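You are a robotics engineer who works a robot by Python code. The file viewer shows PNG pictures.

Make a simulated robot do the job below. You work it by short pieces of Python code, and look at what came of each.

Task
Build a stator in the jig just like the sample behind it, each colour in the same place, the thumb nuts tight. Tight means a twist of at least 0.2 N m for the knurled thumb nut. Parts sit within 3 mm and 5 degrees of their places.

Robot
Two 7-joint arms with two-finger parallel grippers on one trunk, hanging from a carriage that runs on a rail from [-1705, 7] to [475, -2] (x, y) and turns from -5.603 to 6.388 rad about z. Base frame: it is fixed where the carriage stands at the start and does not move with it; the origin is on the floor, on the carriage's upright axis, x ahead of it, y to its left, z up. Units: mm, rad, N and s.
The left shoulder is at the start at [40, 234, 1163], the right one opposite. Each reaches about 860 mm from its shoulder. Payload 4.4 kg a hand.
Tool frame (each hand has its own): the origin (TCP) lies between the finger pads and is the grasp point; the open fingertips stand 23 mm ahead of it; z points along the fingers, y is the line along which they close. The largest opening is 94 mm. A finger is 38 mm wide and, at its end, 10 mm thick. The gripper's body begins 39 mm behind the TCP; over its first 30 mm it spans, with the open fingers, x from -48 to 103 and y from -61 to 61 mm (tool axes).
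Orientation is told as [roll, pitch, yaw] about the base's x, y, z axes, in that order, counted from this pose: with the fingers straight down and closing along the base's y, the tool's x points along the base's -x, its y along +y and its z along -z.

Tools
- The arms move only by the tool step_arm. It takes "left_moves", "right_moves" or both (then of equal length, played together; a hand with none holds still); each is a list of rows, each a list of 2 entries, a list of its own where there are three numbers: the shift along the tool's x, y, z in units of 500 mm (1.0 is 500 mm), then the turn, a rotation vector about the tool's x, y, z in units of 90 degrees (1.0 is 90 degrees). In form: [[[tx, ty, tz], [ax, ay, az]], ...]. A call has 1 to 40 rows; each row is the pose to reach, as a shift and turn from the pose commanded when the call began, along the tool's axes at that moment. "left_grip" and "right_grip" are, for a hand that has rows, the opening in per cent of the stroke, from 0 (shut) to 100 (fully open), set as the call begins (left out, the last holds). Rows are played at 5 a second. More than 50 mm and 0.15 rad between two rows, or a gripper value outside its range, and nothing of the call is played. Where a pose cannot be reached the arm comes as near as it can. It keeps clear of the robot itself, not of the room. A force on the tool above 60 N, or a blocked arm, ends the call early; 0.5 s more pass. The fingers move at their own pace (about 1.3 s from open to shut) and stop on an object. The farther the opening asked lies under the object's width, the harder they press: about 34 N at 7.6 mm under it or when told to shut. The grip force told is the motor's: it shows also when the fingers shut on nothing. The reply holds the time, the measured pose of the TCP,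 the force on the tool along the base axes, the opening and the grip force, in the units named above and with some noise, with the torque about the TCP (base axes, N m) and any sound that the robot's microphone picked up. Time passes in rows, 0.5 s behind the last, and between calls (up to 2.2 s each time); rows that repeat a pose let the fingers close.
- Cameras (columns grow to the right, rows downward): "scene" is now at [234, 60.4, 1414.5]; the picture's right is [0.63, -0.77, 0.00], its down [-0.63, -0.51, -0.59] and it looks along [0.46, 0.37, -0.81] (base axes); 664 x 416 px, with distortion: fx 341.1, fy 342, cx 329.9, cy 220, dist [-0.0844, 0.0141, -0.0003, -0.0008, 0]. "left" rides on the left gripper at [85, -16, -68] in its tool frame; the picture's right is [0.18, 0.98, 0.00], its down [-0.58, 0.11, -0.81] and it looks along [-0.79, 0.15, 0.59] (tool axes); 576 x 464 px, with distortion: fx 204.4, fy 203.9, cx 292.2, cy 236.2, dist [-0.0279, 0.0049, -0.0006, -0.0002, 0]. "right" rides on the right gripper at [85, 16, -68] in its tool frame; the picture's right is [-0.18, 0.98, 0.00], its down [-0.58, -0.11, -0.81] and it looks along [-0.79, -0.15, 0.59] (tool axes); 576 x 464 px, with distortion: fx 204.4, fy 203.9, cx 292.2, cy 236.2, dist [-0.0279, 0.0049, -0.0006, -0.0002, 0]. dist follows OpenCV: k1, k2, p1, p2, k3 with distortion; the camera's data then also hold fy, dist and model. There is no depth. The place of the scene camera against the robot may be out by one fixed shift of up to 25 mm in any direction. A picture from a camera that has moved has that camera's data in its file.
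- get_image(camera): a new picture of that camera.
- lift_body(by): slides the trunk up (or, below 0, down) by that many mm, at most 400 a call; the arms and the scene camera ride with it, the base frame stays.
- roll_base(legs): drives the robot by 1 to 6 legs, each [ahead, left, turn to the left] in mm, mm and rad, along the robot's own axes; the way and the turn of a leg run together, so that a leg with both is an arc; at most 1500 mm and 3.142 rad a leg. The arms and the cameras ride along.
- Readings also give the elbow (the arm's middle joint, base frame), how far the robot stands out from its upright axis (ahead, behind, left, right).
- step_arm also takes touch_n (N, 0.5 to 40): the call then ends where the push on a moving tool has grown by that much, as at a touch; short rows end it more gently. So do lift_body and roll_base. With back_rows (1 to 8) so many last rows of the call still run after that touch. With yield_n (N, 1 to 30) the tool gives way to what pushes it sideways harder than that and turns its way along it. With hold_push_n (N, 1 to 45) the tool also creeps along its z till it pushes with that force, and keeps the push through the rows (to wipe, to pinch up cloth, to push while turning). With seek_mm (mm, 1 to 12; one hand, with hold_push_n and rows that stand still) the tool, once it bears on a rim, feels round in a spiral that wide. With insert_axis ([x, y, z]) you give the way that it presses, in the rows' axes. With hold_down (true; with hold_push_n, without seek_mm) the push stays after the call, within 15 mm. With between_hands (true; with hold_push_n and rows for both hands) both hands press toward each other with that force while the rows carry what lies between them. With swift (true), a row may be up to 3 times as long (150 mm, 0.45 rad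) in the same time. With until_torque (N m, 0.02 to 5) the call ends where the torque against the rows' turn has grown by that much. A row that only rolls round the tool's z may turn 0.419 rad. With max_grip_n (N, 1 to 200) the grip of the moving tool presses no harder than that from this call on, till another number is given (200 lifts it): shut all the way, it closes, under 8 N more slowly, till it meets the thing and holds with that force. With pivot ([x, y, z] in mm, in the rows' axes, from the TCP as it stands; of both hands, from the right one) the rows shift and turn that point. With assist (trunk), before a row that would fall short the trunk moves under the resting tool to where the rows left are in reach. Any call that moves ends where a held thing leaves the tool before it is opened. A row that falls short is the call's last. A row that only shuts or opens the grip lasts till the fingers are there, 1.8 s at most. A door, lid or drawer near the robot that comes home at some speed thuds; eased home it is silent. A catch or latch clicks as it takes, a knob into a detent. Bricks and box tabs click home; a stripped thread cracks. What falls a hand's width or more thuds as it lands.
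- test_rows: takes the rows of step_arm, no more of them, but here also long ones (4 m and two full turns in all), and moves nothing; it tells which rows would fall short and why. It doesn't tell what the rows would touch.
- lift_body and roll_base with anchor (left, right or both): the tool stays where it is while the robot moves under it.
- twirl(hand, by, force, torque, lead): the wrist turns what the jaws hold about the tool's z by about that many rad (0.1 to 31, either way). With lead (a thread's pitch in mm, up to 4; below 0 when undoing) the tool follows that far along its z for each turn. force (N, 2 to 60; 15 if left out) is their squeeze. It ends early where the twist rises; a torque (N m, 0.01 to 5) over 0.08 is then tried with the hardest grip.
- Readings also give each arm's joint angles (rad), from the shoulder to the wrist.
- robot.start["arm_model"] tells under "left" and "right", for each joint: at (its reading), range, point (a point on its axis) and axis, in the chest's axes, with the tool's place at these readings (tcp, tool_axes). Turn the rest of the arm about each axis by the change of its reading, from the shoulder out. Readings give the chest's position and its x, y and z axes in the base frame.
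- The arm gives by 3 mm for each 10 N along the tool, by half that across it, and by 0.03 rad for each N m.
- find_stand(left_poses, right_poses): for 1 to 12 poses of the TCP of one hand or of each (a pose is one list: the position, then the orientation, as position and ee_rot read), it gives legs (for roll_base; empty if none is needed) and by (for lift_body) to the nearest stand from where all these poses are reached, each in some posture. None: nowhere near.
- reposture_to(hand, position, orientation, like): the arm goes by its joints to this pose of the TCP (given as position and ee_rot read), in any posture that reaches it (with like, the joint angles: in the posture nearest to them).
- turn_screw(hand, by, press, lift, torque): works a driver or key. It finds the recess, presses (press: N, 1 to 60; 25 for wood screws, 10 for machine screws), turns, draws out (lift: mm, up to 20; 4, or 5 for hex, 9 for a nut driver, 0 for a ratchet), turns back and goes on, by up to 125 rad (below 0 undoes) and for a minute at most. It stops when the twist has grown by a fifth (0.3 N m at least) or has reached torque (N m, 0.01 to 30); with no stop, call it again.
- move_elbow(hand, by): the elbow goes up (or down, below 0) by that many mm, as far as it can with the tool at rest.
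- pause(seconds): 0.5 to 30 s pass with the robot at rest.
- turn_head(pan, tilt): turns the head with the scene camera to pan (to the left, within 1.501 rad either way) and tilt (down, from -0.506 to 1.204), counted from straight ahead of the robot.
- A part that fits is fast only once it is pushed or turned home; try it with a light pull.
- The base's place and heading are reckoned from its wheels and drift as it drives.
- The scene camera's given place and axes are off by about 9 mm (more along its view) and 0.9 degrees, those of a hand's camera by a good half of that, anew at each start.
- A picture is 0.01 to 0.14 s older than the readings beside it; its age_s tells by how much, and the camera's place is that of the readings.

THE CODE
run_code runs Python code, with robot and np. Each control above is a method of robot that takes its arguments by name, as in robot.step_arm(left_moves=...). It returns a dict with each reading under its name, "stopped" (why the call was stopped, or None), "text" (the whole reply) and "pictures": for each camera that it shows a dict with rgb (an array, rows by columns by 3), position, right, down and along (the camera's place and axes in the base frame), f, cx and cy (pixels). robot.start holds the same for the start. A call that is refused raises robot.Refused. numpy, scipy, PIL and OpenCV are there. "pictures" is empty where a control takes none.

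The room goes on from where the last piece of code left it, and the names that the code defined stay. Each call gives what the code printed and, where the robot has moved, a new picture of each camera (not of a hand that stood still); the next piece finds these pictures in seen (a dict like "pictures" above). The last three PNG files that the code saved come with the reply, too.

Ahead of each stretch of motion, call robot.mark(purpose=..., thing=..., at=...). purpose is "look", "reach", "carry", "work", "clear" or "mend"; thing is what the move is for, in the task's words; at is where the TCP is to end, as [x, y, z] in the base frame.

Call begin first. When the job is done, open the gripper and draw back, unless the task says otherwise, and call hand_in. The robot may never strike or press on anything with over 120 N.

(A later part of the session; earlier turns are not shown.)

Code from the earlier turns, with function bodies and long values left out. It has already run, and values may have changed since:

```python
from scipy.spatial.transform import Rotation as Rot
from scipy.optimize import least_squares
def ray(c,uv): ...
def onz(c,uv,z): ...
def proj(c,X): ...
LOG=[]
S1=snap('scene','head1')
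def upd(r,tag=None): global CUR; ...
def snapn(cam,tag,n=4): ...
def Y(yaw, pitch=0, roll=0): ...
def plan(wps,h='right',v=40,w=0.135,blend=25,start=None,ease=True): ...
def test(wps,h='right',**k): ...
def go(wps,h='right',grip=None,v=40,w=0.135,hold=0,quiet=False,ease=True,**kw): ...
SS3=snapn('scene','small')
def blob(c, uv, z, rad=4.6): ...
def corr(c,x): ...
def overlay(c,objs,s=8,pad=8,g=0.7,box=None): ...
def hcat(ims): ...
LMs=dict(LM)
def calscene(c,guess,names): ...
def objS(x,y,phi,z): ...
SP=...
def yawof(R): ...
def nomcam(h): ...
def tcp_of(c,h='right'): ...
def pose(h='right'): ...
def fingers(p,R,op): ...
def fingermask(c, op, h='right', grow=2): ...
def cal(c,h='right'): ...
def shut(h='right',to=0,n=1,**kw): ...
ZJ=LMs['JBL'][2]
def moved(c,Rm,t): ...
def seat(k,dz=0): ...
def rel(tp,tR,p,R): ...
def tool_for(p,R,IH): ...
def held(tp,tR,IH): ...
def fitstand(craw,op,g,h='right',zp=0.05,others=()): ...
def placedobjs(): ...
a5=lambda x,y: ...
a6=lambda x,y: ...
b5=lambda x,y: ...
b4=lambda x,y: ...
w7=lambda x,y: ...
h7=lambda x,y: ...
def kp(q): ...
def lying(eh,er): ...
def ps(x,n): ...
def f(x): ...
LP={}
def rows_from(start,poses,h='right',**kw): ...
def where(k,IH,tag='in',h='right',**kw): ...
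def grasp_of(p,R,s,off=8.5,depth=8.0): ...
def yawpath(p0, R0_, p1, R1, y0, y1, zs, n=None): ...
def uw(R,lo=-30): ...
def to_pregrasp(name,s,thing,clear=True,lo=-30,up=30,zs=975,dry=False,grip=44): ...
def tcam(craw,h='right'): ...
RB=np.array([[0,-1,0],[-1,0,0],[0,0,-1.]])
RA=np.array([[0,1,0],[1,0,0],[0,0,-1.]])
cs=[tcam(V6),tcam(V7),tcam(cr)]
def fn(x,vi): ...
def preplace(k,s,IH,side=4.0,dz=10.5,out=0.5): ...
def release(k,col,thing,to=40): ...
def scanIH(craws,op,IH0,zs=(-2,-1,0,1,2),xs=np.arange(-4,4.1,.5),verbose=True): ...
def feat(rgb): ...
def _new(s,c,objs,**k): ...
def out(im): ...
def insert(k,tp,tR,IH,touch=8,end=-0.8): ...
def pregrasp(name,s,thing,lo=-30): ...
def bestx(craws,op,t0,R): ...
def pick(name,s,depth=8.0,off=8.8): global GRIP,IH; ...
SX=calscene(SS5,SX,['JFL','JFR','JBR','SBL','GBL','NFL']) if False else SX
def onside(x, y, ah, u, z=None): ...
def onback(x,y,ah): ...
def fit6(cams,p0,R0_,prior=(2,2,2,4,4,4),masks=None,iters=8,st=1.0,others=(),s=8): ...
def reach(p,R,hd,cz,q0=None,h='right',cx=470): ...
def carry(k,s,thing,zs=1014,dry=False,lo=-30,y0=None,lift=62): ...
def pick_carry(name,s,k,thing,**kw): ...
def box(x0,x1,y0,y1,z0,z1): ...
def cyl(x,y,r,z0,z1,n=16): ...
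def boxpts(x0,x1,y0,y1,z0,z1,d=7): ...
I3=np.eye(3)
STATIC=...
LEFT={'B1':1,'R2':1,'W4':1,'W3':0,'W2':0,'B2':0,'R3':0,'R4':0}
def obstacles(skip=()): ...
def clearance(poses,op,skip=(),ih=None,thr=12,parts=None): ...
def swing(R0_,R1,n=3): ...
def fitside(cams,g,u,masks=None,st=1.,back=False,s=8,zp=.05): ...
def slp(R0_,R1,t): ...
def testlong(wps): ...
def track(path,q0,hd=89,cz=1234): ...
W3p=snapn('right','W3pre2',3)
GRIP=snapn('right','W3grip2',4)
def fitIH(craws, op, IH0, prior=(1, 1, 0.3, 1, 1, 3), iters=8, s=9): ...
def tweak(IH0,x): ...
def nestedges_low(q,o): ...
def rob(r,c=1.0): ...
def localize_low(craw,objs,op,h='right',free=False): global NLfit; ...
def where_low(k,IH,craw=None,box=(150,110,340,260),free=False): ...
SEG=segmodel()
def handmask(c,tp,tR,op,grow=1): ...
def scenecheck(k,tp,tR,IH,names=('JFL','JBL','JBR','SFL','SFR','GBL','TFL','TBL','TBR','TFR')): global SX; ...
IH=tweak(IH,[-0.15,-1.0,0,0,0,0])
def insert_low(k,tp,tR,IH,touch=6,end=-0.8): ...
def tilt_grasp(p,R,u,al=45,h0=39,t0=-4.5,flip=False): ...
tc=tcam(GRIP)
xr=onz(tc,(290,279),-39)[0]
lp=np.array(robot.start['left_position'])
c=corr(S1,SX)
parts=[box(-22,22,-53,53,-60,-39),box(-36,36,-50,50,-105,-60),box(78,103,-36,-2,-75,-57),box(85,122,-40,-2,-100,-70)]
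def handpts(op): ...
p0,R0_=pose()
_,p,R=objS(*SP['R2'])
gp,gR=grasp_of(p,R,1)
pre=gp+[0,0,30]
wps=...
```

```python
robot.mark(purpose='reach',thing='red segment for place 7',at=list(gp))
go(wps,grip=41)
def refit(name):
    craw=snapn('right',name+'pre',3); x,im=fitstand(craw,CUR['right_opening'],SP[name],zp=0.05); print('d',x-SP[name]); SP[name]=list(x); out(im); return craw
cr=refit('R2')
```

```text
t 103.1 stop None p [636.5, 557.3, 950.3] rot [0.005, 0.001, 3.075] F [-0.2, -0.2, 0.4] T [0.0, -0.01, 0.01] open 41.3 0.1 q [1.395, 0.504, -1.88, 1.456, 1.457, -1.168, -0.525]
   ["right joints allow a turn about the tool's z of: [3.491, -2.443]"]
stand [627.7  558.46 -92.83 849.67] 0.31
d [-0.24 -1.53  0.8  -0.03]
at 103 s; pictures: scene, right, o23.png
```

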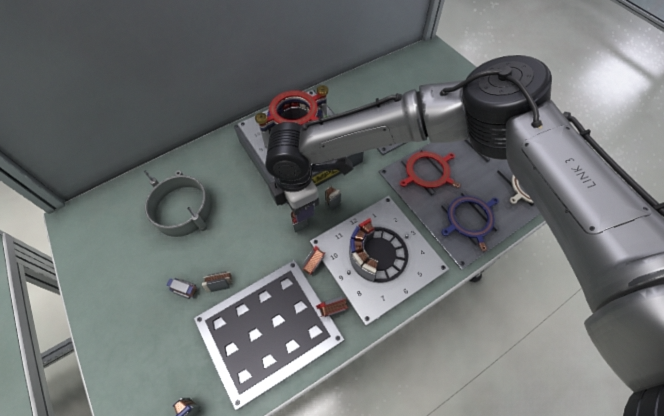

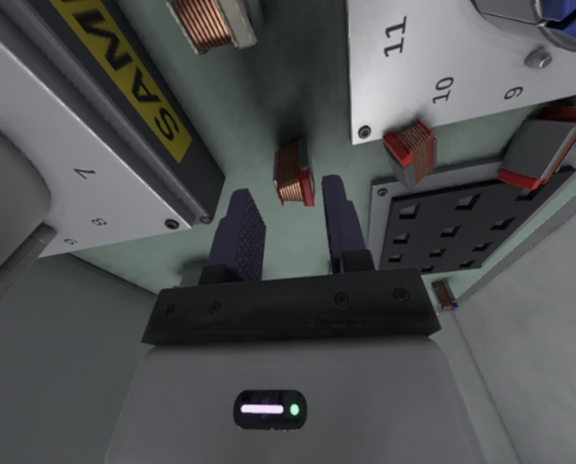

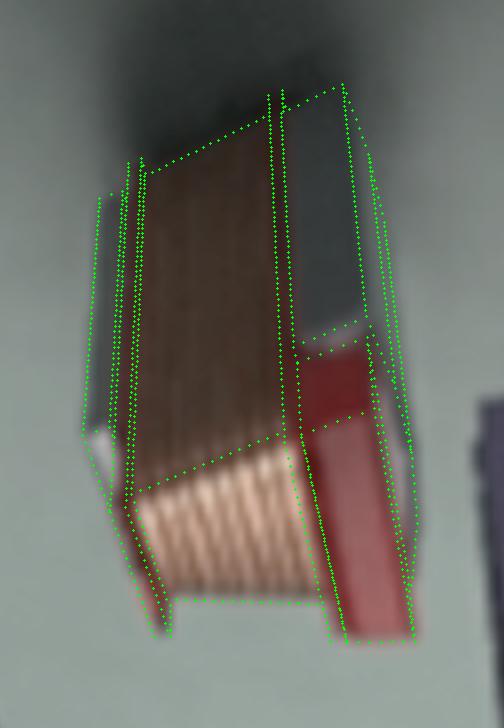

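```python
gp_=lambda t:[e for e in LOG if e['tag']==t][0]['pic']
for t,op,x,y,z,Rr in(('B3grip',23.8,-10.2,-3,71.7,RA),('W1grip',24.2,-7.3,-3,71.9,RA),('B4grip',23.5,-7.0,2.65,71.6,RB),('R1grip',24,-10.3,2.65,71.7,RB)):
    print(t,bestx([gp_(t)],op,np.array([x,y,z]),Rr)-x)
```

```text
B3grip 1.4126982383515188
W1grip 0.3637441585982941
B4grip -0.3086060708790175
R1grip 0.950033607263995
at 103 s; pictures: none, as the robot has not moved
```

```python
BIAS={1:0.8,-1:0.3}
def pick(name,s,depth=9.0,off=8.8):
    global IH,GRIP
    _,p,R=objS(*SP[name]); gp,gR=grasp_of(p,R,s,off,depth)
    go([(gp,gR)],v=16,quiet=True); r=shut(); LEFT.pop(name,None)
    GRIP=snapn('right',name+'grip',3); tp,tR=tcp_of(GRIP); Rr=RA if s>0 else RB
    t0=np.array([(tR.T@(p-tp))[0],-3.0 if s>0 else 2.65,(tp[2]-p[2]+0.3+(80.3-depth))/2]); x=bestx([GRIP],r['right_opening'],t0,Rr)-BIAS[s]
    IH=(np.r_[x,t0[1:]],Rr); print('IH',IH[0],'expected',t0[0])
    return overlay(tcam(GRIP),[(SEG,*IH)],9,box=(255,135,330,245))
def preplace(k,s,IH,side=4.5,dz=12,out=0.8):
    p,R=seat(k,dz); return tool_for(p+R@[out,s*side,0],R,IH)
def insert(k,tp,tR,IH,touch=7,end=-0.8):
    dzs=[11,10,8.5,6.5,4,1.5,end,end]
    r=rows_from((tp,tR),[tool_for(*seat(k,dz),IH) for dz in dzs],touch_n=touch)
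    l,tp,tR,im=where(k,IH,box=(245,125,345,245)); out(im); return l,tp,tR
def pick_carry(name,s,k,thing,off=8.8,**kw):
    im1=pick(name,s,off=off); r=carry(k,s,thing,**kw)
    if r['stopped']: return None,None,None
    l,tp,tR,im=where(k,IH,box=(245,125,345,245)); print('again x',bestx([l],CUR['right_opening'],*IH)-BIAS[s])
    out(hcat([im1,im])); return l,tp,tR
l,tp,tR=pick_carry('R2',1,7,'red segment to place 7')
```

```text
t 105.0 stop None p [634.5, 556.0, 922.5] rot [-0.002, 0.004, 3.097] F [0.3, -0.6, 2.2] T [-0.09, 0.01, -0.01] open 24.1 34.0 q [1.347, 0.483, -1.887, 1.414, 1.421, -1.131, -0.546]
   ["right joints allow a turn about the tool's z of: [3.491, -2.443]"]
IH [-7.37 -3.   71.3 ] expected -7.3469012862652425
t 108.8 stop None p [722.0, 348.6, 943.1] rot [-0.003, -0.008, 2.611] F [-0.2, -0.4, -2.9] T [-0.01, -0.03, 0.01] open 24.1 34.2 q [1.356, 0.967, -2.018, 2.199, 1.068, -1.157, 0.311]
   ["right joints allow a turn about the tool's z of: [2.793, -3.491]"]
nest [-0.11  0.64 -0.32] -0.26 n 160 rms 0.22
seg err [-1.12  5.07 10.41] [-0.22  0.11 -0.23]
again x -7.673439192445355
at 109 s; pictures: scene, right, o24.png
```

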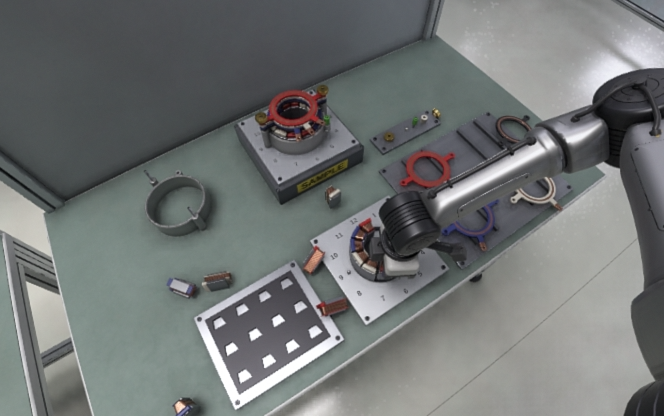

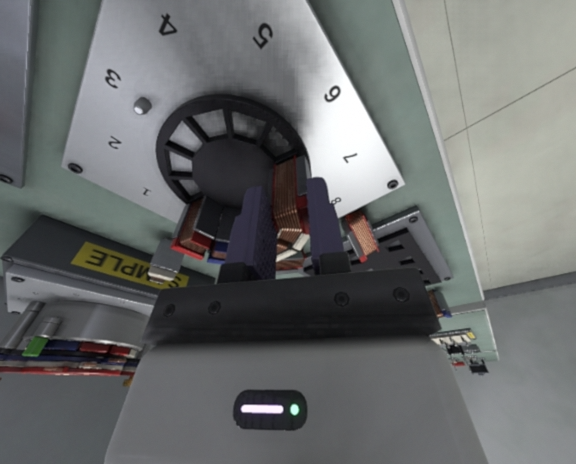

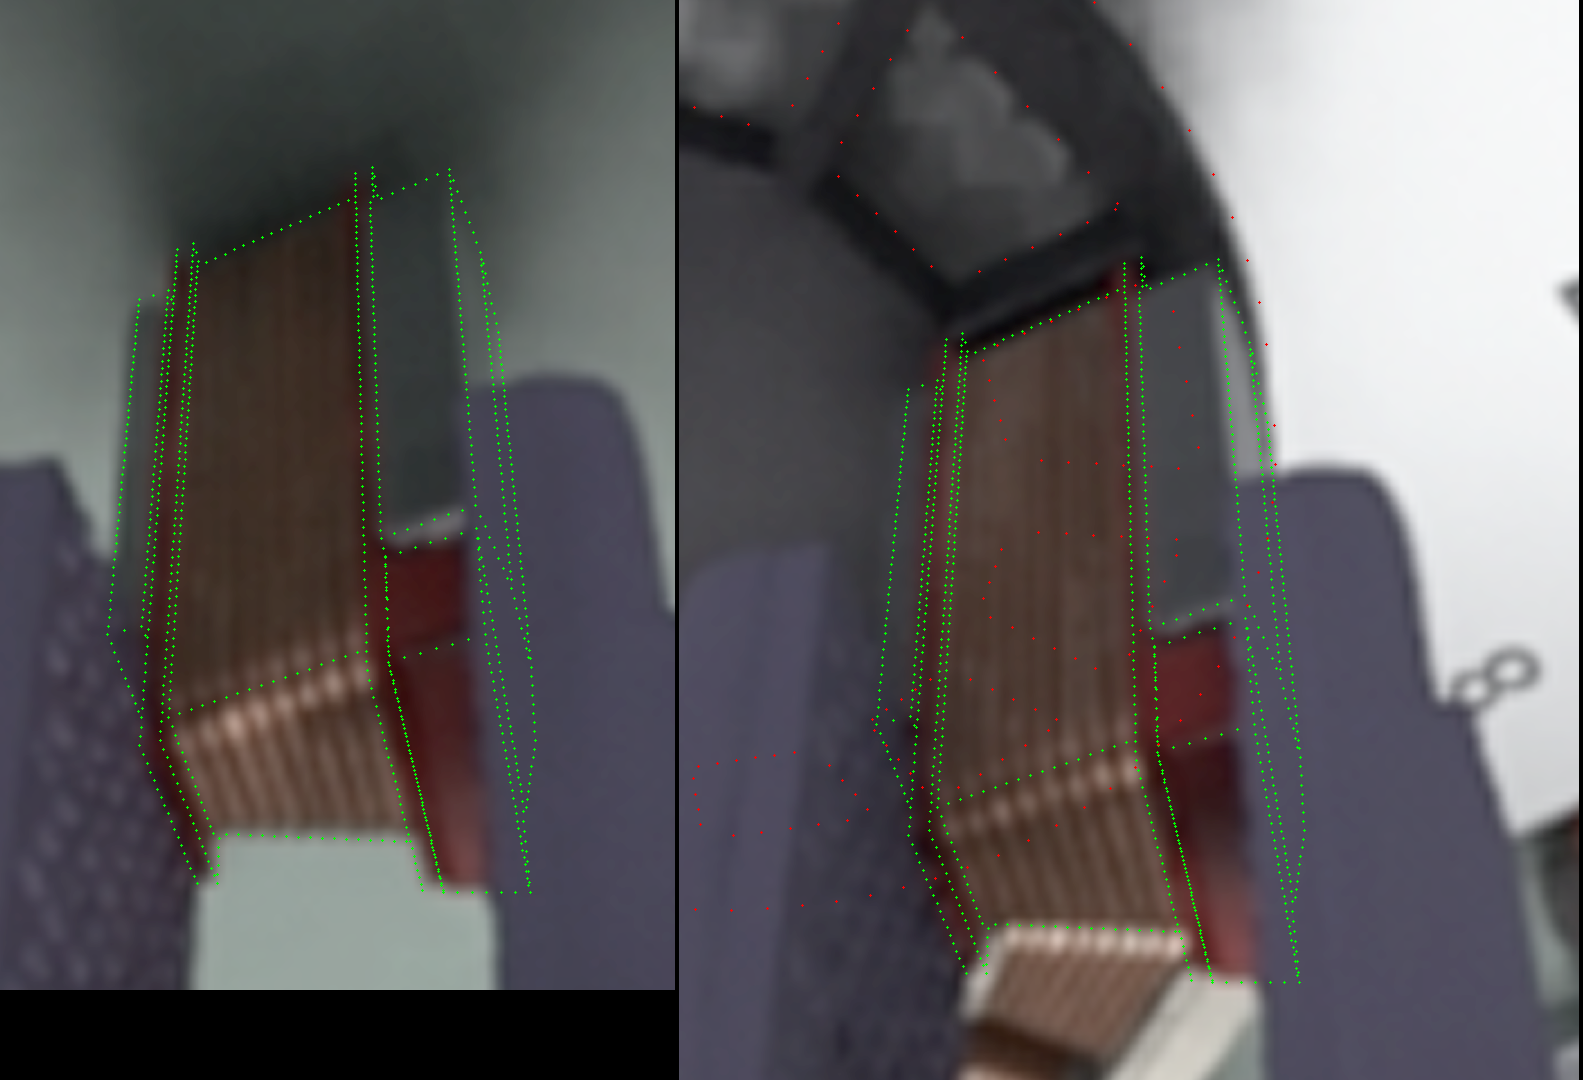

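```python
l,tp,tR=insert(7,tp,tR,IH)
```

```text
t 110.6 stop None p [718.1, 349.1, 933.6] rot [0.001, 0.004, 2.616] F [2.3, -1.2, 2.0] T [-0.13, -0.09, 0.01] open 24.1 33.7 q [1.335, 0.941, -2.016, 2.176, 1.061, -1.154, 0.314]
   ["right joints allow a turn about the tool's z of: [2.793, -3.491]"]
nest [-0.39  0.04  1.1 ] -0.22 n 162 rms 0.25
seg err [0.83 1.11 1.09] [ 0.17 -0.12  0.18]
at 111 s; pictures: scene, right, o25.png
```

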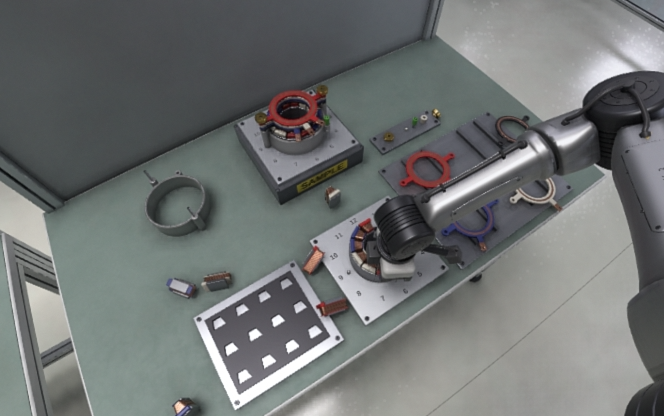

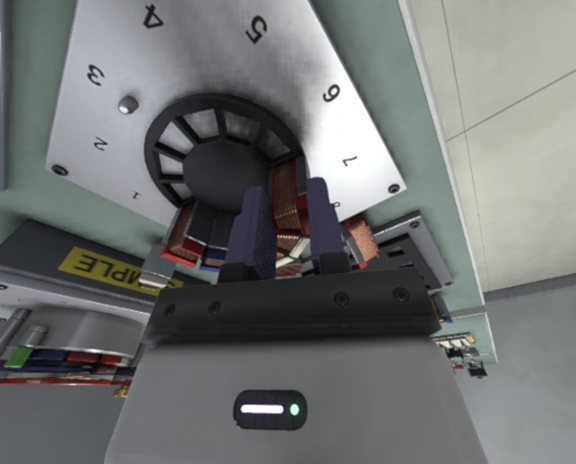

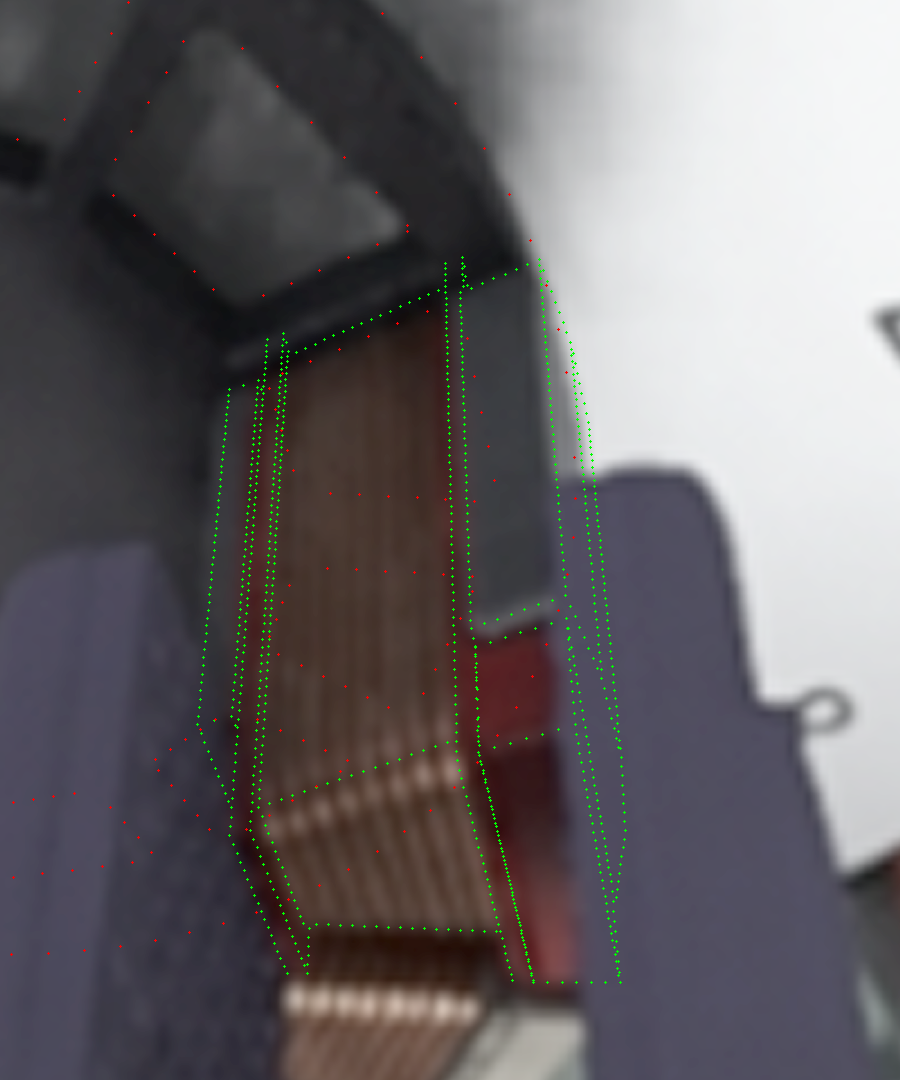

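```python
release(7,'R','red segment at place 7',to=37)
AL,H0=62,45
gp,gR=tilt_grasp(*LP['R3'],1,AL,H0,-4.5,True); U=LP['R3'][1][:,1]; pre=gp+U*32; p0,R0_=pose()
w1=[(p0+[0,0,42],R0_,22),((p0+pre)/2*[1,1,0]+[-10,0,985],slp(R0_,gR,.5)),(pre+U*25,gR),(pre,gR,18)]
test(w1); clearance(plan(w1)[2:],37,thr=15); clearance([(gp,gR)],37,['R3'],thr=15)
pp,pR=tilt_grasp(*seat(6,12),1,AL,H0,-4.5,True); Rs=seat(6)[1]; pp=pp+Rs@[0.5,5,0]
w2=[(gp+U*25,gR,12),(gp+U*30+[0,0,60],gR,25),(np.array([700,390,1005]),slp(gR,pR,.55)),(pp+Rs@[12,25,0]+[0,0,65],pR),(pp+Rs@[3,6,0]+[0,0,16],pR,22),(pp,pR,15)]
print(np.degrees(Rot.from_matrix(gR.T@pR).magnitude())); testlong(w1+[(gp,gR)]+w2)
clearance(plan(w2,start=(gp,gR))[1:],29,['R3'],ih=rel(gp,gR,*LP['R3']),thr=15)
print(track(plan(w1+[(gp,gR)]+w2),CUR['right_joint angles'],cz=1314)[::3])
```

```text
t 111.8 stop None p [717.6, 349.7, 934.6] rot [-0.001, 0.0, 2.618] F [-0.8, 0.0, -1.1] T [0.02, 0.0, 0.0] open 36.8 0.0 q [1.335, 0.942, -2.016, 2.178, 1.058, -1.154, 0.314]
   ["right joints allow a turn about the tool's z of: [2.793, -3.491]"]
13 rows: every row is in reach
{('finger', 'R3'): (9.7, 10)}
{('finger', 'jig'): (3.2, 0), ('rail', 'p10'): (11.7, 0), ('rail', 'p9'): (9.2, 0), ('cam', 'p11'): (8.6, 0), ('cam', 'p12'): (8.6, 0)}
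155.85381194392536
every row is in reach
{('held', 'table'): (13.8, 0), ('held', 'jig'): (4.0, 28), ('held', 'tray'): (7.8, 0), ('held', 'p7'): (5.5, 28), ('finger', 'p7'): (9.6, 28)}
[[   1.34    0.95   -2.01    2.19    1.07   -1.16    0.31    0.   1247.23]
 [   1.42    0.92   -1.98    2.22    1.14   -1.18    0.17    0.01 1265.43]
 [   1.44    0.78   -1.97    2.1     1.17   -1.07   -0.19    0.01 1265.09]
 [   1.4     0.66   -1.99    1.93    1.21   -0.91   -0.6     0.01 1249.59]
 [   1.33    0.63   -2.01    1.8     1.21   -0.83   -0.7     0.   1226.29]
 [   1.43    0.67   -1.98    1.92    1.26   -0.91   -0.67    0.   1256.73]
 [   1.48    0.76   -2.      2.05    1.13   -0.87   -0.79    0.01 1275.17]
 [   1.49    0.9    -2.06    2.17    0.89   -0.73   -1.04    0.01 1278.78]
 [   1.51    1.03   -2.15    2.22    0.71   -0.53   -1.34    0.01 1285.02]
 [   1.62    1.13   -2.33    2.22    0.6    -0.24   -1.67    0.02 1302.14]
 [   1.75    1.16   -2.57    2.15    0.4     0.09   -1.9     0.01 1317.82]
 [   1.71    1.23   -2.56    2.04    0.03    0.39   -1.97    0.01 1308.22]
 [   1.67    1.26   -2.54    1.93   -0.11    0.66   -2.23    0.01 1300.92]
 [   1.45    1.15   -2.42    1.81   -0.01    0.67   -2.43    0.01 1270.01]]
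at 112 s; pictures: scene, right
```

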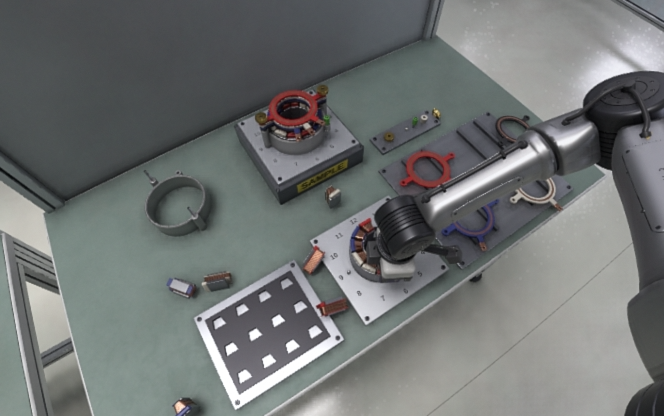

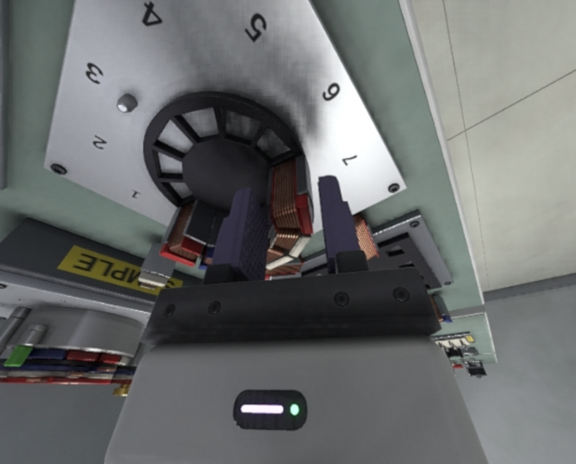

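```python
robot.mark(purpose='reach',thing='lying red segment for place 6',at=list(gp))
go(w1)
R3p=snapn('right','R3pre',4); c=cal(R3p)
p,R,im=fit6([c],*LP['R3'],prior=(1.5,1.5,.3,1,1,2),masks=[fingermask(c,37,grow=1)]); out(hcat([overlay(c,[(SEG,*LP['R3'])],8,8),im])); print(pose()[0]-pre)
```

```text
t 114.9 stop None p [604.8, 450.9, 921.7] rot [-0.16, -0.178, -2.711] F [0.4, 0.3, 0.4] T [-0.02, -0.04, 0.0] open 36.8 0.0 q [1.374, 0.637, -2.002, 1.861, 1.213, -0.867, -0.654]
   ["right joints allow a turn about the tool's z of: [3.84, -2.618]"]
fit [-1.64 -0.49 -1.27  0.15  0.26  0.08] [0.28]
[-0.31  0.85 -3.22]
at 115 s; pictures: scene, right, o26.png
```

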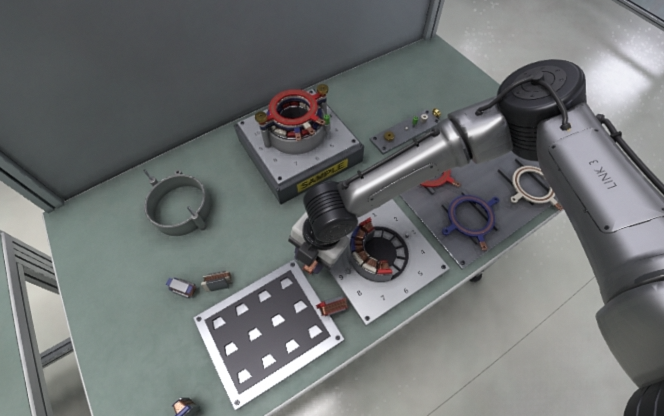

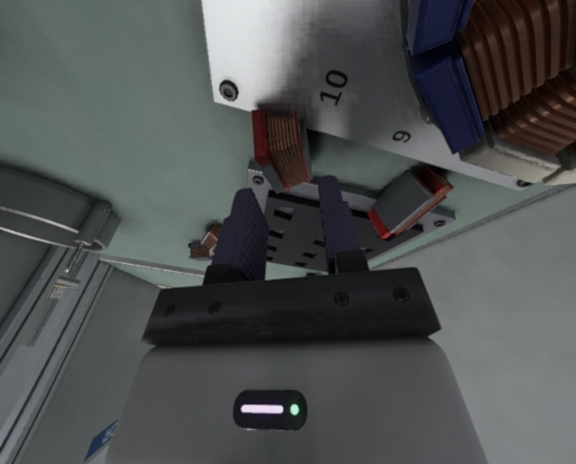

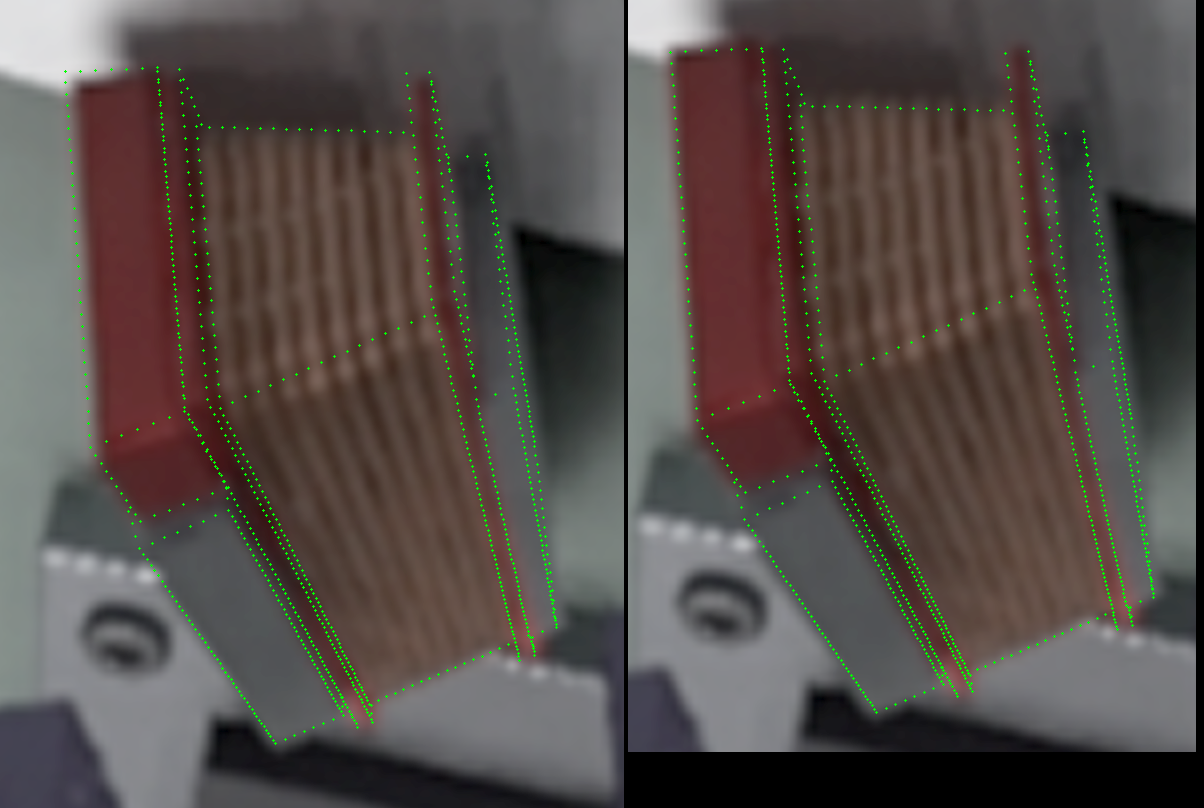

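```python
def locscrews(craw,names,h='right'):
    c=cal(craw,h); ob={n:blob(c,proj(c,LMs[n]),LMs[n][2])[0] for n in names}
    f=lambda x:np.r_[np.concatenate([(proj(c,LMs[n]+x)-ob[n])/0.35 for n in ob]),x/1.2]
    s=least_squares(f,np.zeros(3)); print('screws shift',s.x,np.round(s.fun[:-3]*.35,2)); return moved(craw,I3,-s.x)
l=locscrews(R3p,['JBL','TBR','TFR']); c=cal(l)
p,R,im=fit6([c],*LP['R3'],prior=(.4,.6,.15,1,1,2),masks=[fingermask(c,37,grow=1)]); LP['R3']=(p,R)
gp,gR=tilt_grasp(p,R,1,AL,H0,-4.2,True); tp,tR=tcp_of(l); print(R.T@(gp-tp))
path=plan([(gp,gR)],v=10,start=(tp,tR)); r=rows_from((tp,tR),path,touch_n=5)
```

```text
screws shift [ 0.41 -0.71  2.73] [ 0.04  1.68 -1.34 -2.13  1.53 -0.87]
fit [-0.24  0.19 -1.54  0.85 -0.56 -0.21] [0.35]
[ -1.24 -27.13   0.49]
t 116.5 stop None p [613.4, 457.8, 898.6] rot [-0.171, -0.174, -2.708] F [0.2, -0.6, -0.1] T [-0.02, -0.01, 0.01] open 36.8 0.0 q [1.33, 0.632, -2.009, 1.798, 1.189, -0.824, -0.689]
   ["right joints allow a turn about the tool's z of: [4.887, -2.618]"]
at 117 s; pictures: scene, right
```

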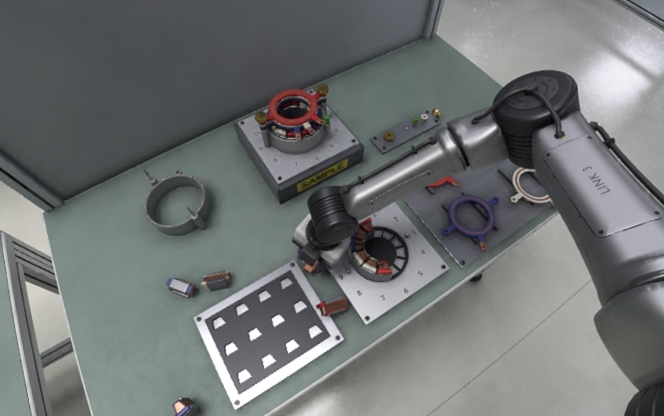

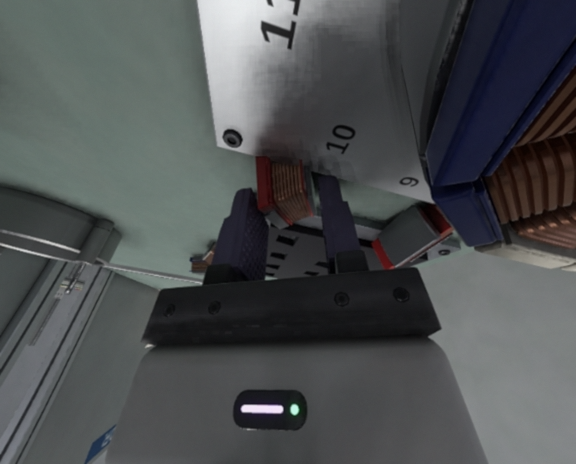

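```python
R3g=snapn('right','R3at',4); IHn=rel(gp,gR,*LP['R3'])
IHf,im=fitIH([R3g],36.8,IHn,prior=(2,3,3,1,1,2)); out(hcat([overlay(tcam(R3g),[(SEG,*IHn)],9,8),im]))
c=cal(R3g); print(blob(c,proj(c,LMs['JBL']),ZJ)[0]-proj(c,LMs['JBL']), tcp_of(R3g)[0]-gp)
for zz in(855.7,858,860,861.7):
    cs=corr(SS3,calscene(SS3,SX,['JBL','JBR','JFL','JFR','SFL','SFR','SBL','GBL','NFL','NBL','NFR'])) if zz==855.7 else cs
    o=[]
    for n in('TBR','TFR'):
        X=onz(cs,proj(cs,LMs[n]),zz)
        for cc in(cal(R3p),cal(W3p)) if n=='TBR' else (cal(R3p),): o.append(blob(cc,proj(cc,X),zz)[0]-proj(cc,X))
    print(zz,np.round(o,1).tolist())
```

```text
IHfit [-0.26 -1.72 -3.11  0.07  0.65 -0.15] sd [0.04 0.07 0.1  0.14 0.12 0.14] [0.3]
[-1.99  3.  ] [-0.2   0.87  3.78]
[  0.06  14.37 -10.32] [ 0.7  -0.84  0.41] [-0.    0.09 -0.02 -0.15 -0.01 -0.08 -0.02  0.09 -0.01  0.07  0.09 -0.06 -0.11  0.03 -0.1  -0.04 -0.03 -0.04  0.3   0.   -0.09  0.09]
855.7 [[1.6, 4.5], [-6.1, -2.5], [-0.1, 3.2]]
858 [[0.9, 2.2], [-2.5, -2.1], [-0.6, 1.5]]
860 [[0.3, -0.1], [0.8, -1.7], [-1.0, -0.1]]
861.7 [[-0.2, -2.0], [3.7, -1.4], [-1.3, -1.4]]
at 117 s; pictures: o27.png
```

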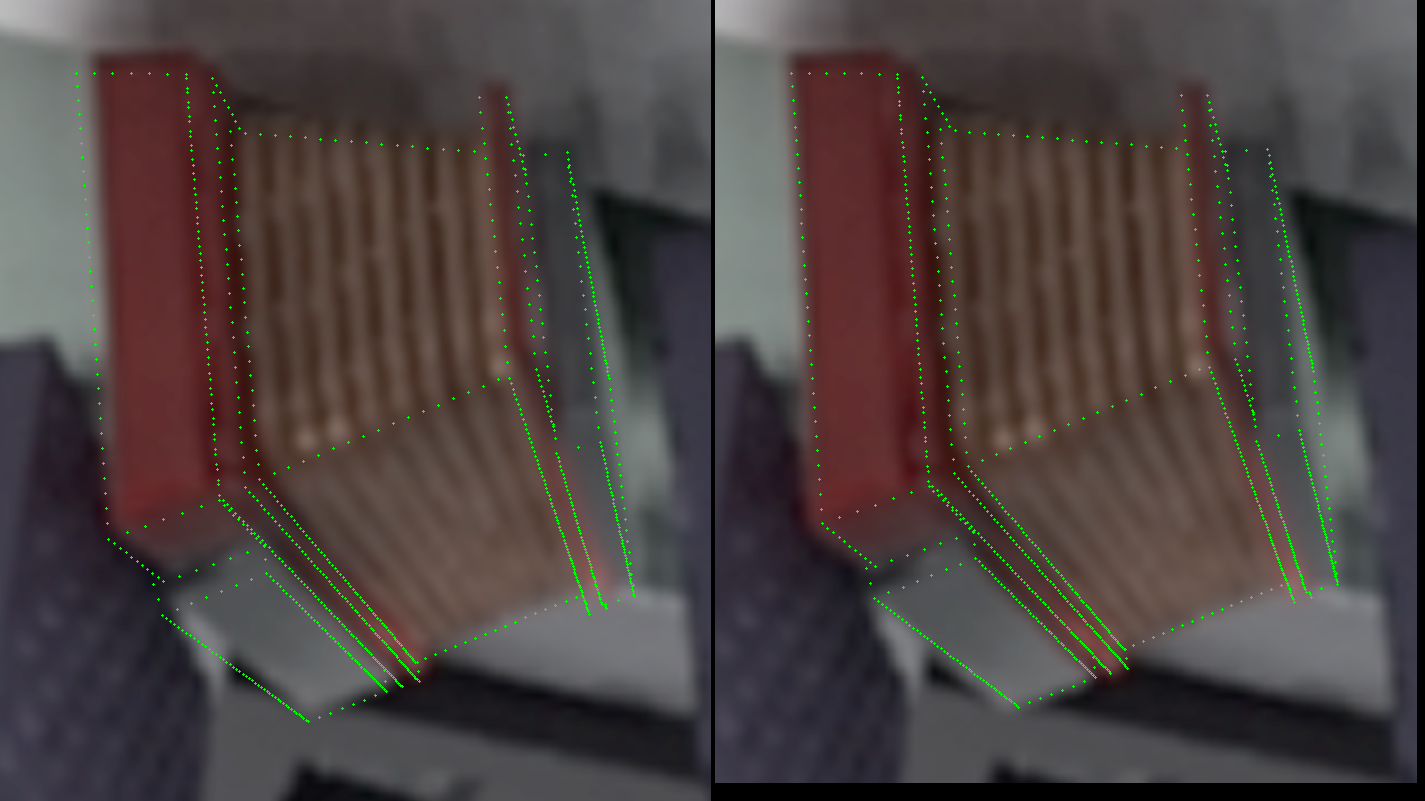

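```python
for n in('TFL','TFR','TBL','TBR'): LMs[n]=onz(cs,proj(cs,LMs[n]),859.7)
STATIC['tray']=[box(339,577,289,489,800,859.7),box(357,558,306,472,800,868)]
tp,tR=pose(); Rs_=held(tp,tR,IHn)[1]
r=rows_from((tp,tR),[(tp+Rs_@[-0.2,-2.2,0],tR)],touch_n=5)
r=shut(); LEFT.pop('R3')
GRIP=snapn('right','R3grip',5)
IHf,im=fitIH([GRIP],r['right_opening'],tweak(IHn,[0,0,-1.5,0,0,0]),prior=(1,2,2,.3,1,2)); out(im)
print(rel(*tcp_of(GRIP),*LP['R3'])[0],IHf[0],IHn[0])
```

```text
t 117.1 stop None p [612.9, 458.2, 896.0] rot [-0.171, -0.174, -2.708] F [-0.3, 0.2, 0.4] T [0.01, 0.0, -0.01] open 36.8 0.0 q [1.326, 0.63, -2.009, 1.794, 1.187, -0.822, -0.689]
   ["right joints allow a turn about the tool's z of: [4.887, -2.618]"]
t 117.9 stop None p [613.0, 458.2, 895.9] rot [-0.171, -0.174, -2.708] F [0.3, 0.9, -0.4] T [0.04, 0.0, -0.05] open 29.4 34.1 q [1.326, 0.63, -2.009, 1.794, 1.187, -0.822, -0.689]
   ["right joints allow a turn about the tool's z of: [4.887, -2.618]"]
IHfit [ 0.25 -0.03 -1.28  0.52 -0.02 -0.69] sd [0.05 0.07 0.11 0.13 0.13 0.15] [0.31]
[-22.48   2.87  41.41] [-25.32   2.74  41.43] [-22.7    3.    40.42]
at 118 s; pictures: scene, right, o28.png
```

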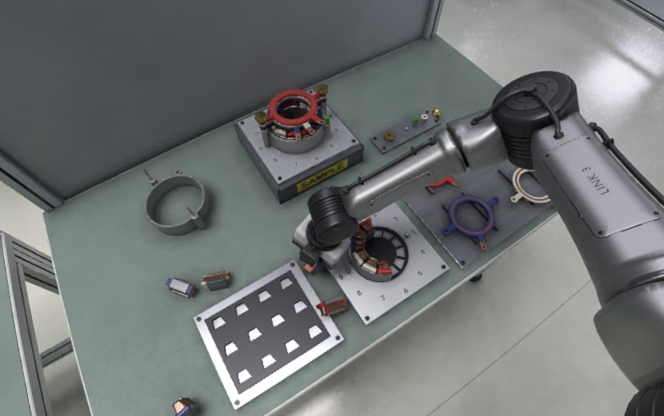

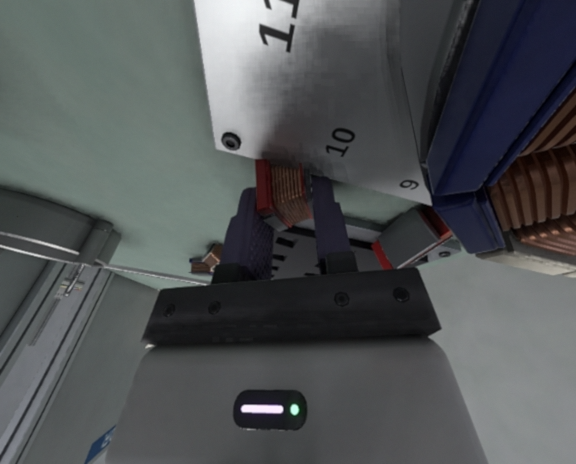

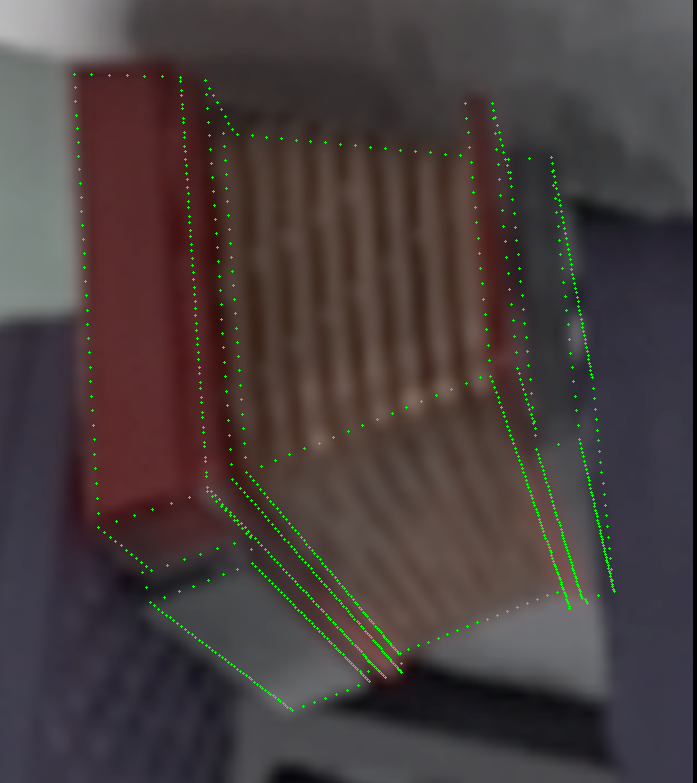

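```python
IH=tweak(IHn,[0.2,0.5,-0.8,0.3,0,-0.5]); p0,R0_=pose(); U=held(p0,R0_,IH)[1][:,1]
Rs=seat(6)[1]; pp,pR=preplace(6,1,IH,side=6,dz=14)
w2=[(p0+U*25,R0_,12),(p0+U*30+[0,0,60],R0_,25),(np.array([700,390,1005]),slp(R0_,pR,.55)),(pp+Rs@[12,25,0]+[0,0,65],pR),(pp+Rs@[3,6,0]+[0,0,16],pR,20),(pp,pR,12)]
r=test(w2); c_=clearance(plan(w2)[1:],29,ih=IH,thr=12)
if 'every row' in r['text']:
    robot.mark(purpose='carry',thing='red segment to place 6',at=list(tool_for(*seat(6),IH)[0])); go(w2)
    l,tp,tR,im=where(6,IH,box=(235,140,355,260)); out(im)
```

```text
31 rows: every row is in reach
{('held', 'jig'): (6.0, 29), ('held', 'tray'): (3.0, 0), ('held', 'p7'): (6.6, 29), ('finger', 'p7'): (10.5, 29)}
t 124.5 stop None p [769.8, 348.5, 915.5] rot [0.003, 1.087, 0.011] F [0.4, -0.3, -1.3] T [0.04, -0.02, -0.01] open 29.4 33.7 q [1.187, 1.183, -2.096, 1.766, -0.225, 0.695, -2.271]
   ["right joints allow a turn about the tool's z of: [5.585, -0.873]"]
nest [-0.78 -0.17  0.24] -0.17 n 84 rms 0.19
seg err [-0.5   8.42 14.38] [0.1  0.1  0.24]
at 125 s; pictures: scene, right, o29.png
```

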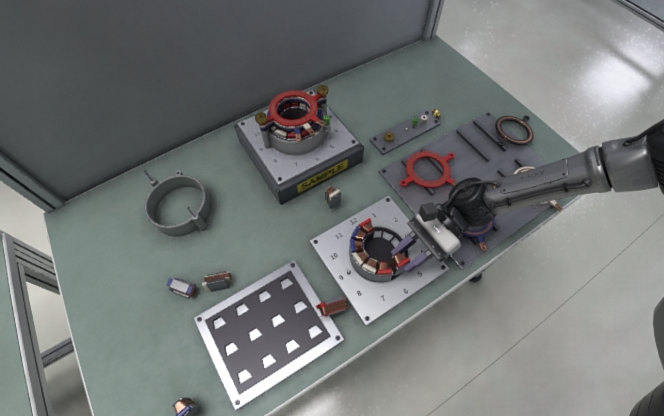

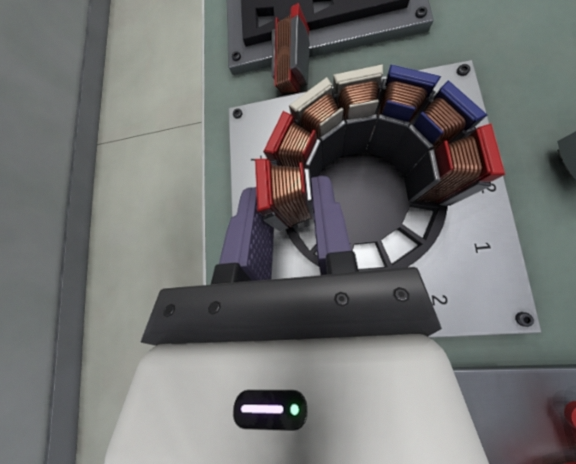

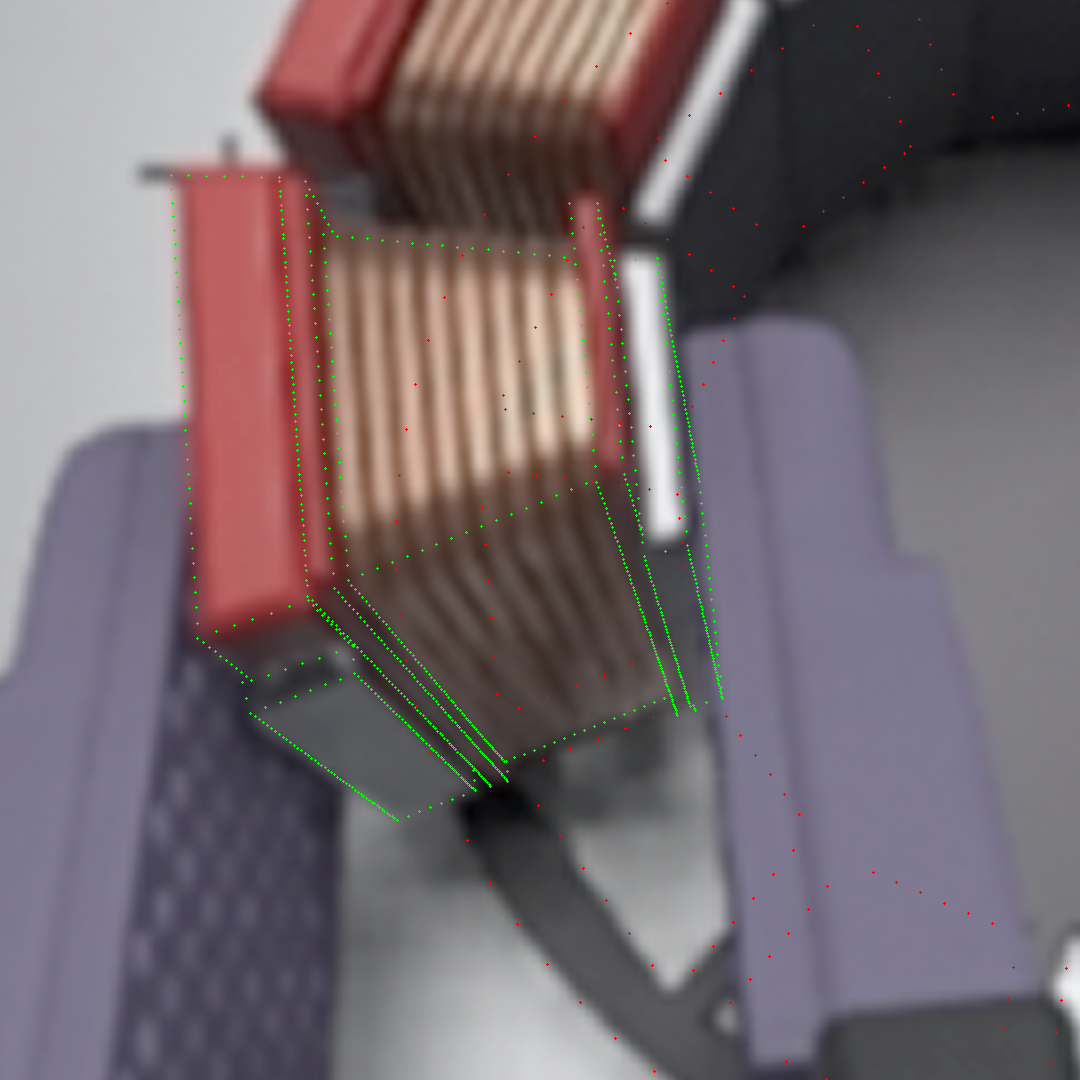

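```python
c=cal(l)
for n in('JFL','JBL','JBR'): print(n,onz(c,blob(c,proj(c,LMs[n]),ZJ)[0],ZJ)-LMs[n])
IH=tweak(IH,[0,-0.15,0,0,0,0])
def insert(k,tp,tR,IH,touch=7,end=-0.8,box=(245,125,345,245),dzs=(11,10,8.5,6.5,4,1.5)):
    r=rows_from((tp,tR),[tool_for(*seat(k,dz),IH) for dz in list(dzs)+[end,end]],touch_n=touch)
    l,tp,tR,im=where(k,IH,box=box); out(im); return l,tp,tR
l,tp,tR=insert(6,tp,tR,IH,box=(235,140,355,260),dzs=(13,11.5,10,8.5,6.5,4,1.5))
```

```text
JFL [-0.19 -0.1   0.  ]
JBL [-0.19  0.35  0.  ]
JBR [0.05 0.04 0.  ]
t 126.6 stop None p [759.8, 347.6, 901.4] rot [-0.002, 1.091, 0.009] F [1.9, -0.2, 1.8] T [-0.08, 0.07, 0.03] open 29.4 34.1 q [1.136, 1.15, -2.07, 1.74, -0.204, 0.682, -2.302]
   ["right joints allow a turn about the tool's z of: [5.585, -0.873]"]
nest [-1.63 -0.77  0.26] -0.26 n 76 rms 0.21
seg err [ 0.19 -0.23  0.1 ] [-0.27 -0.1   0.3 ]
at 127 s; pictures: scene, right, o30.png
```

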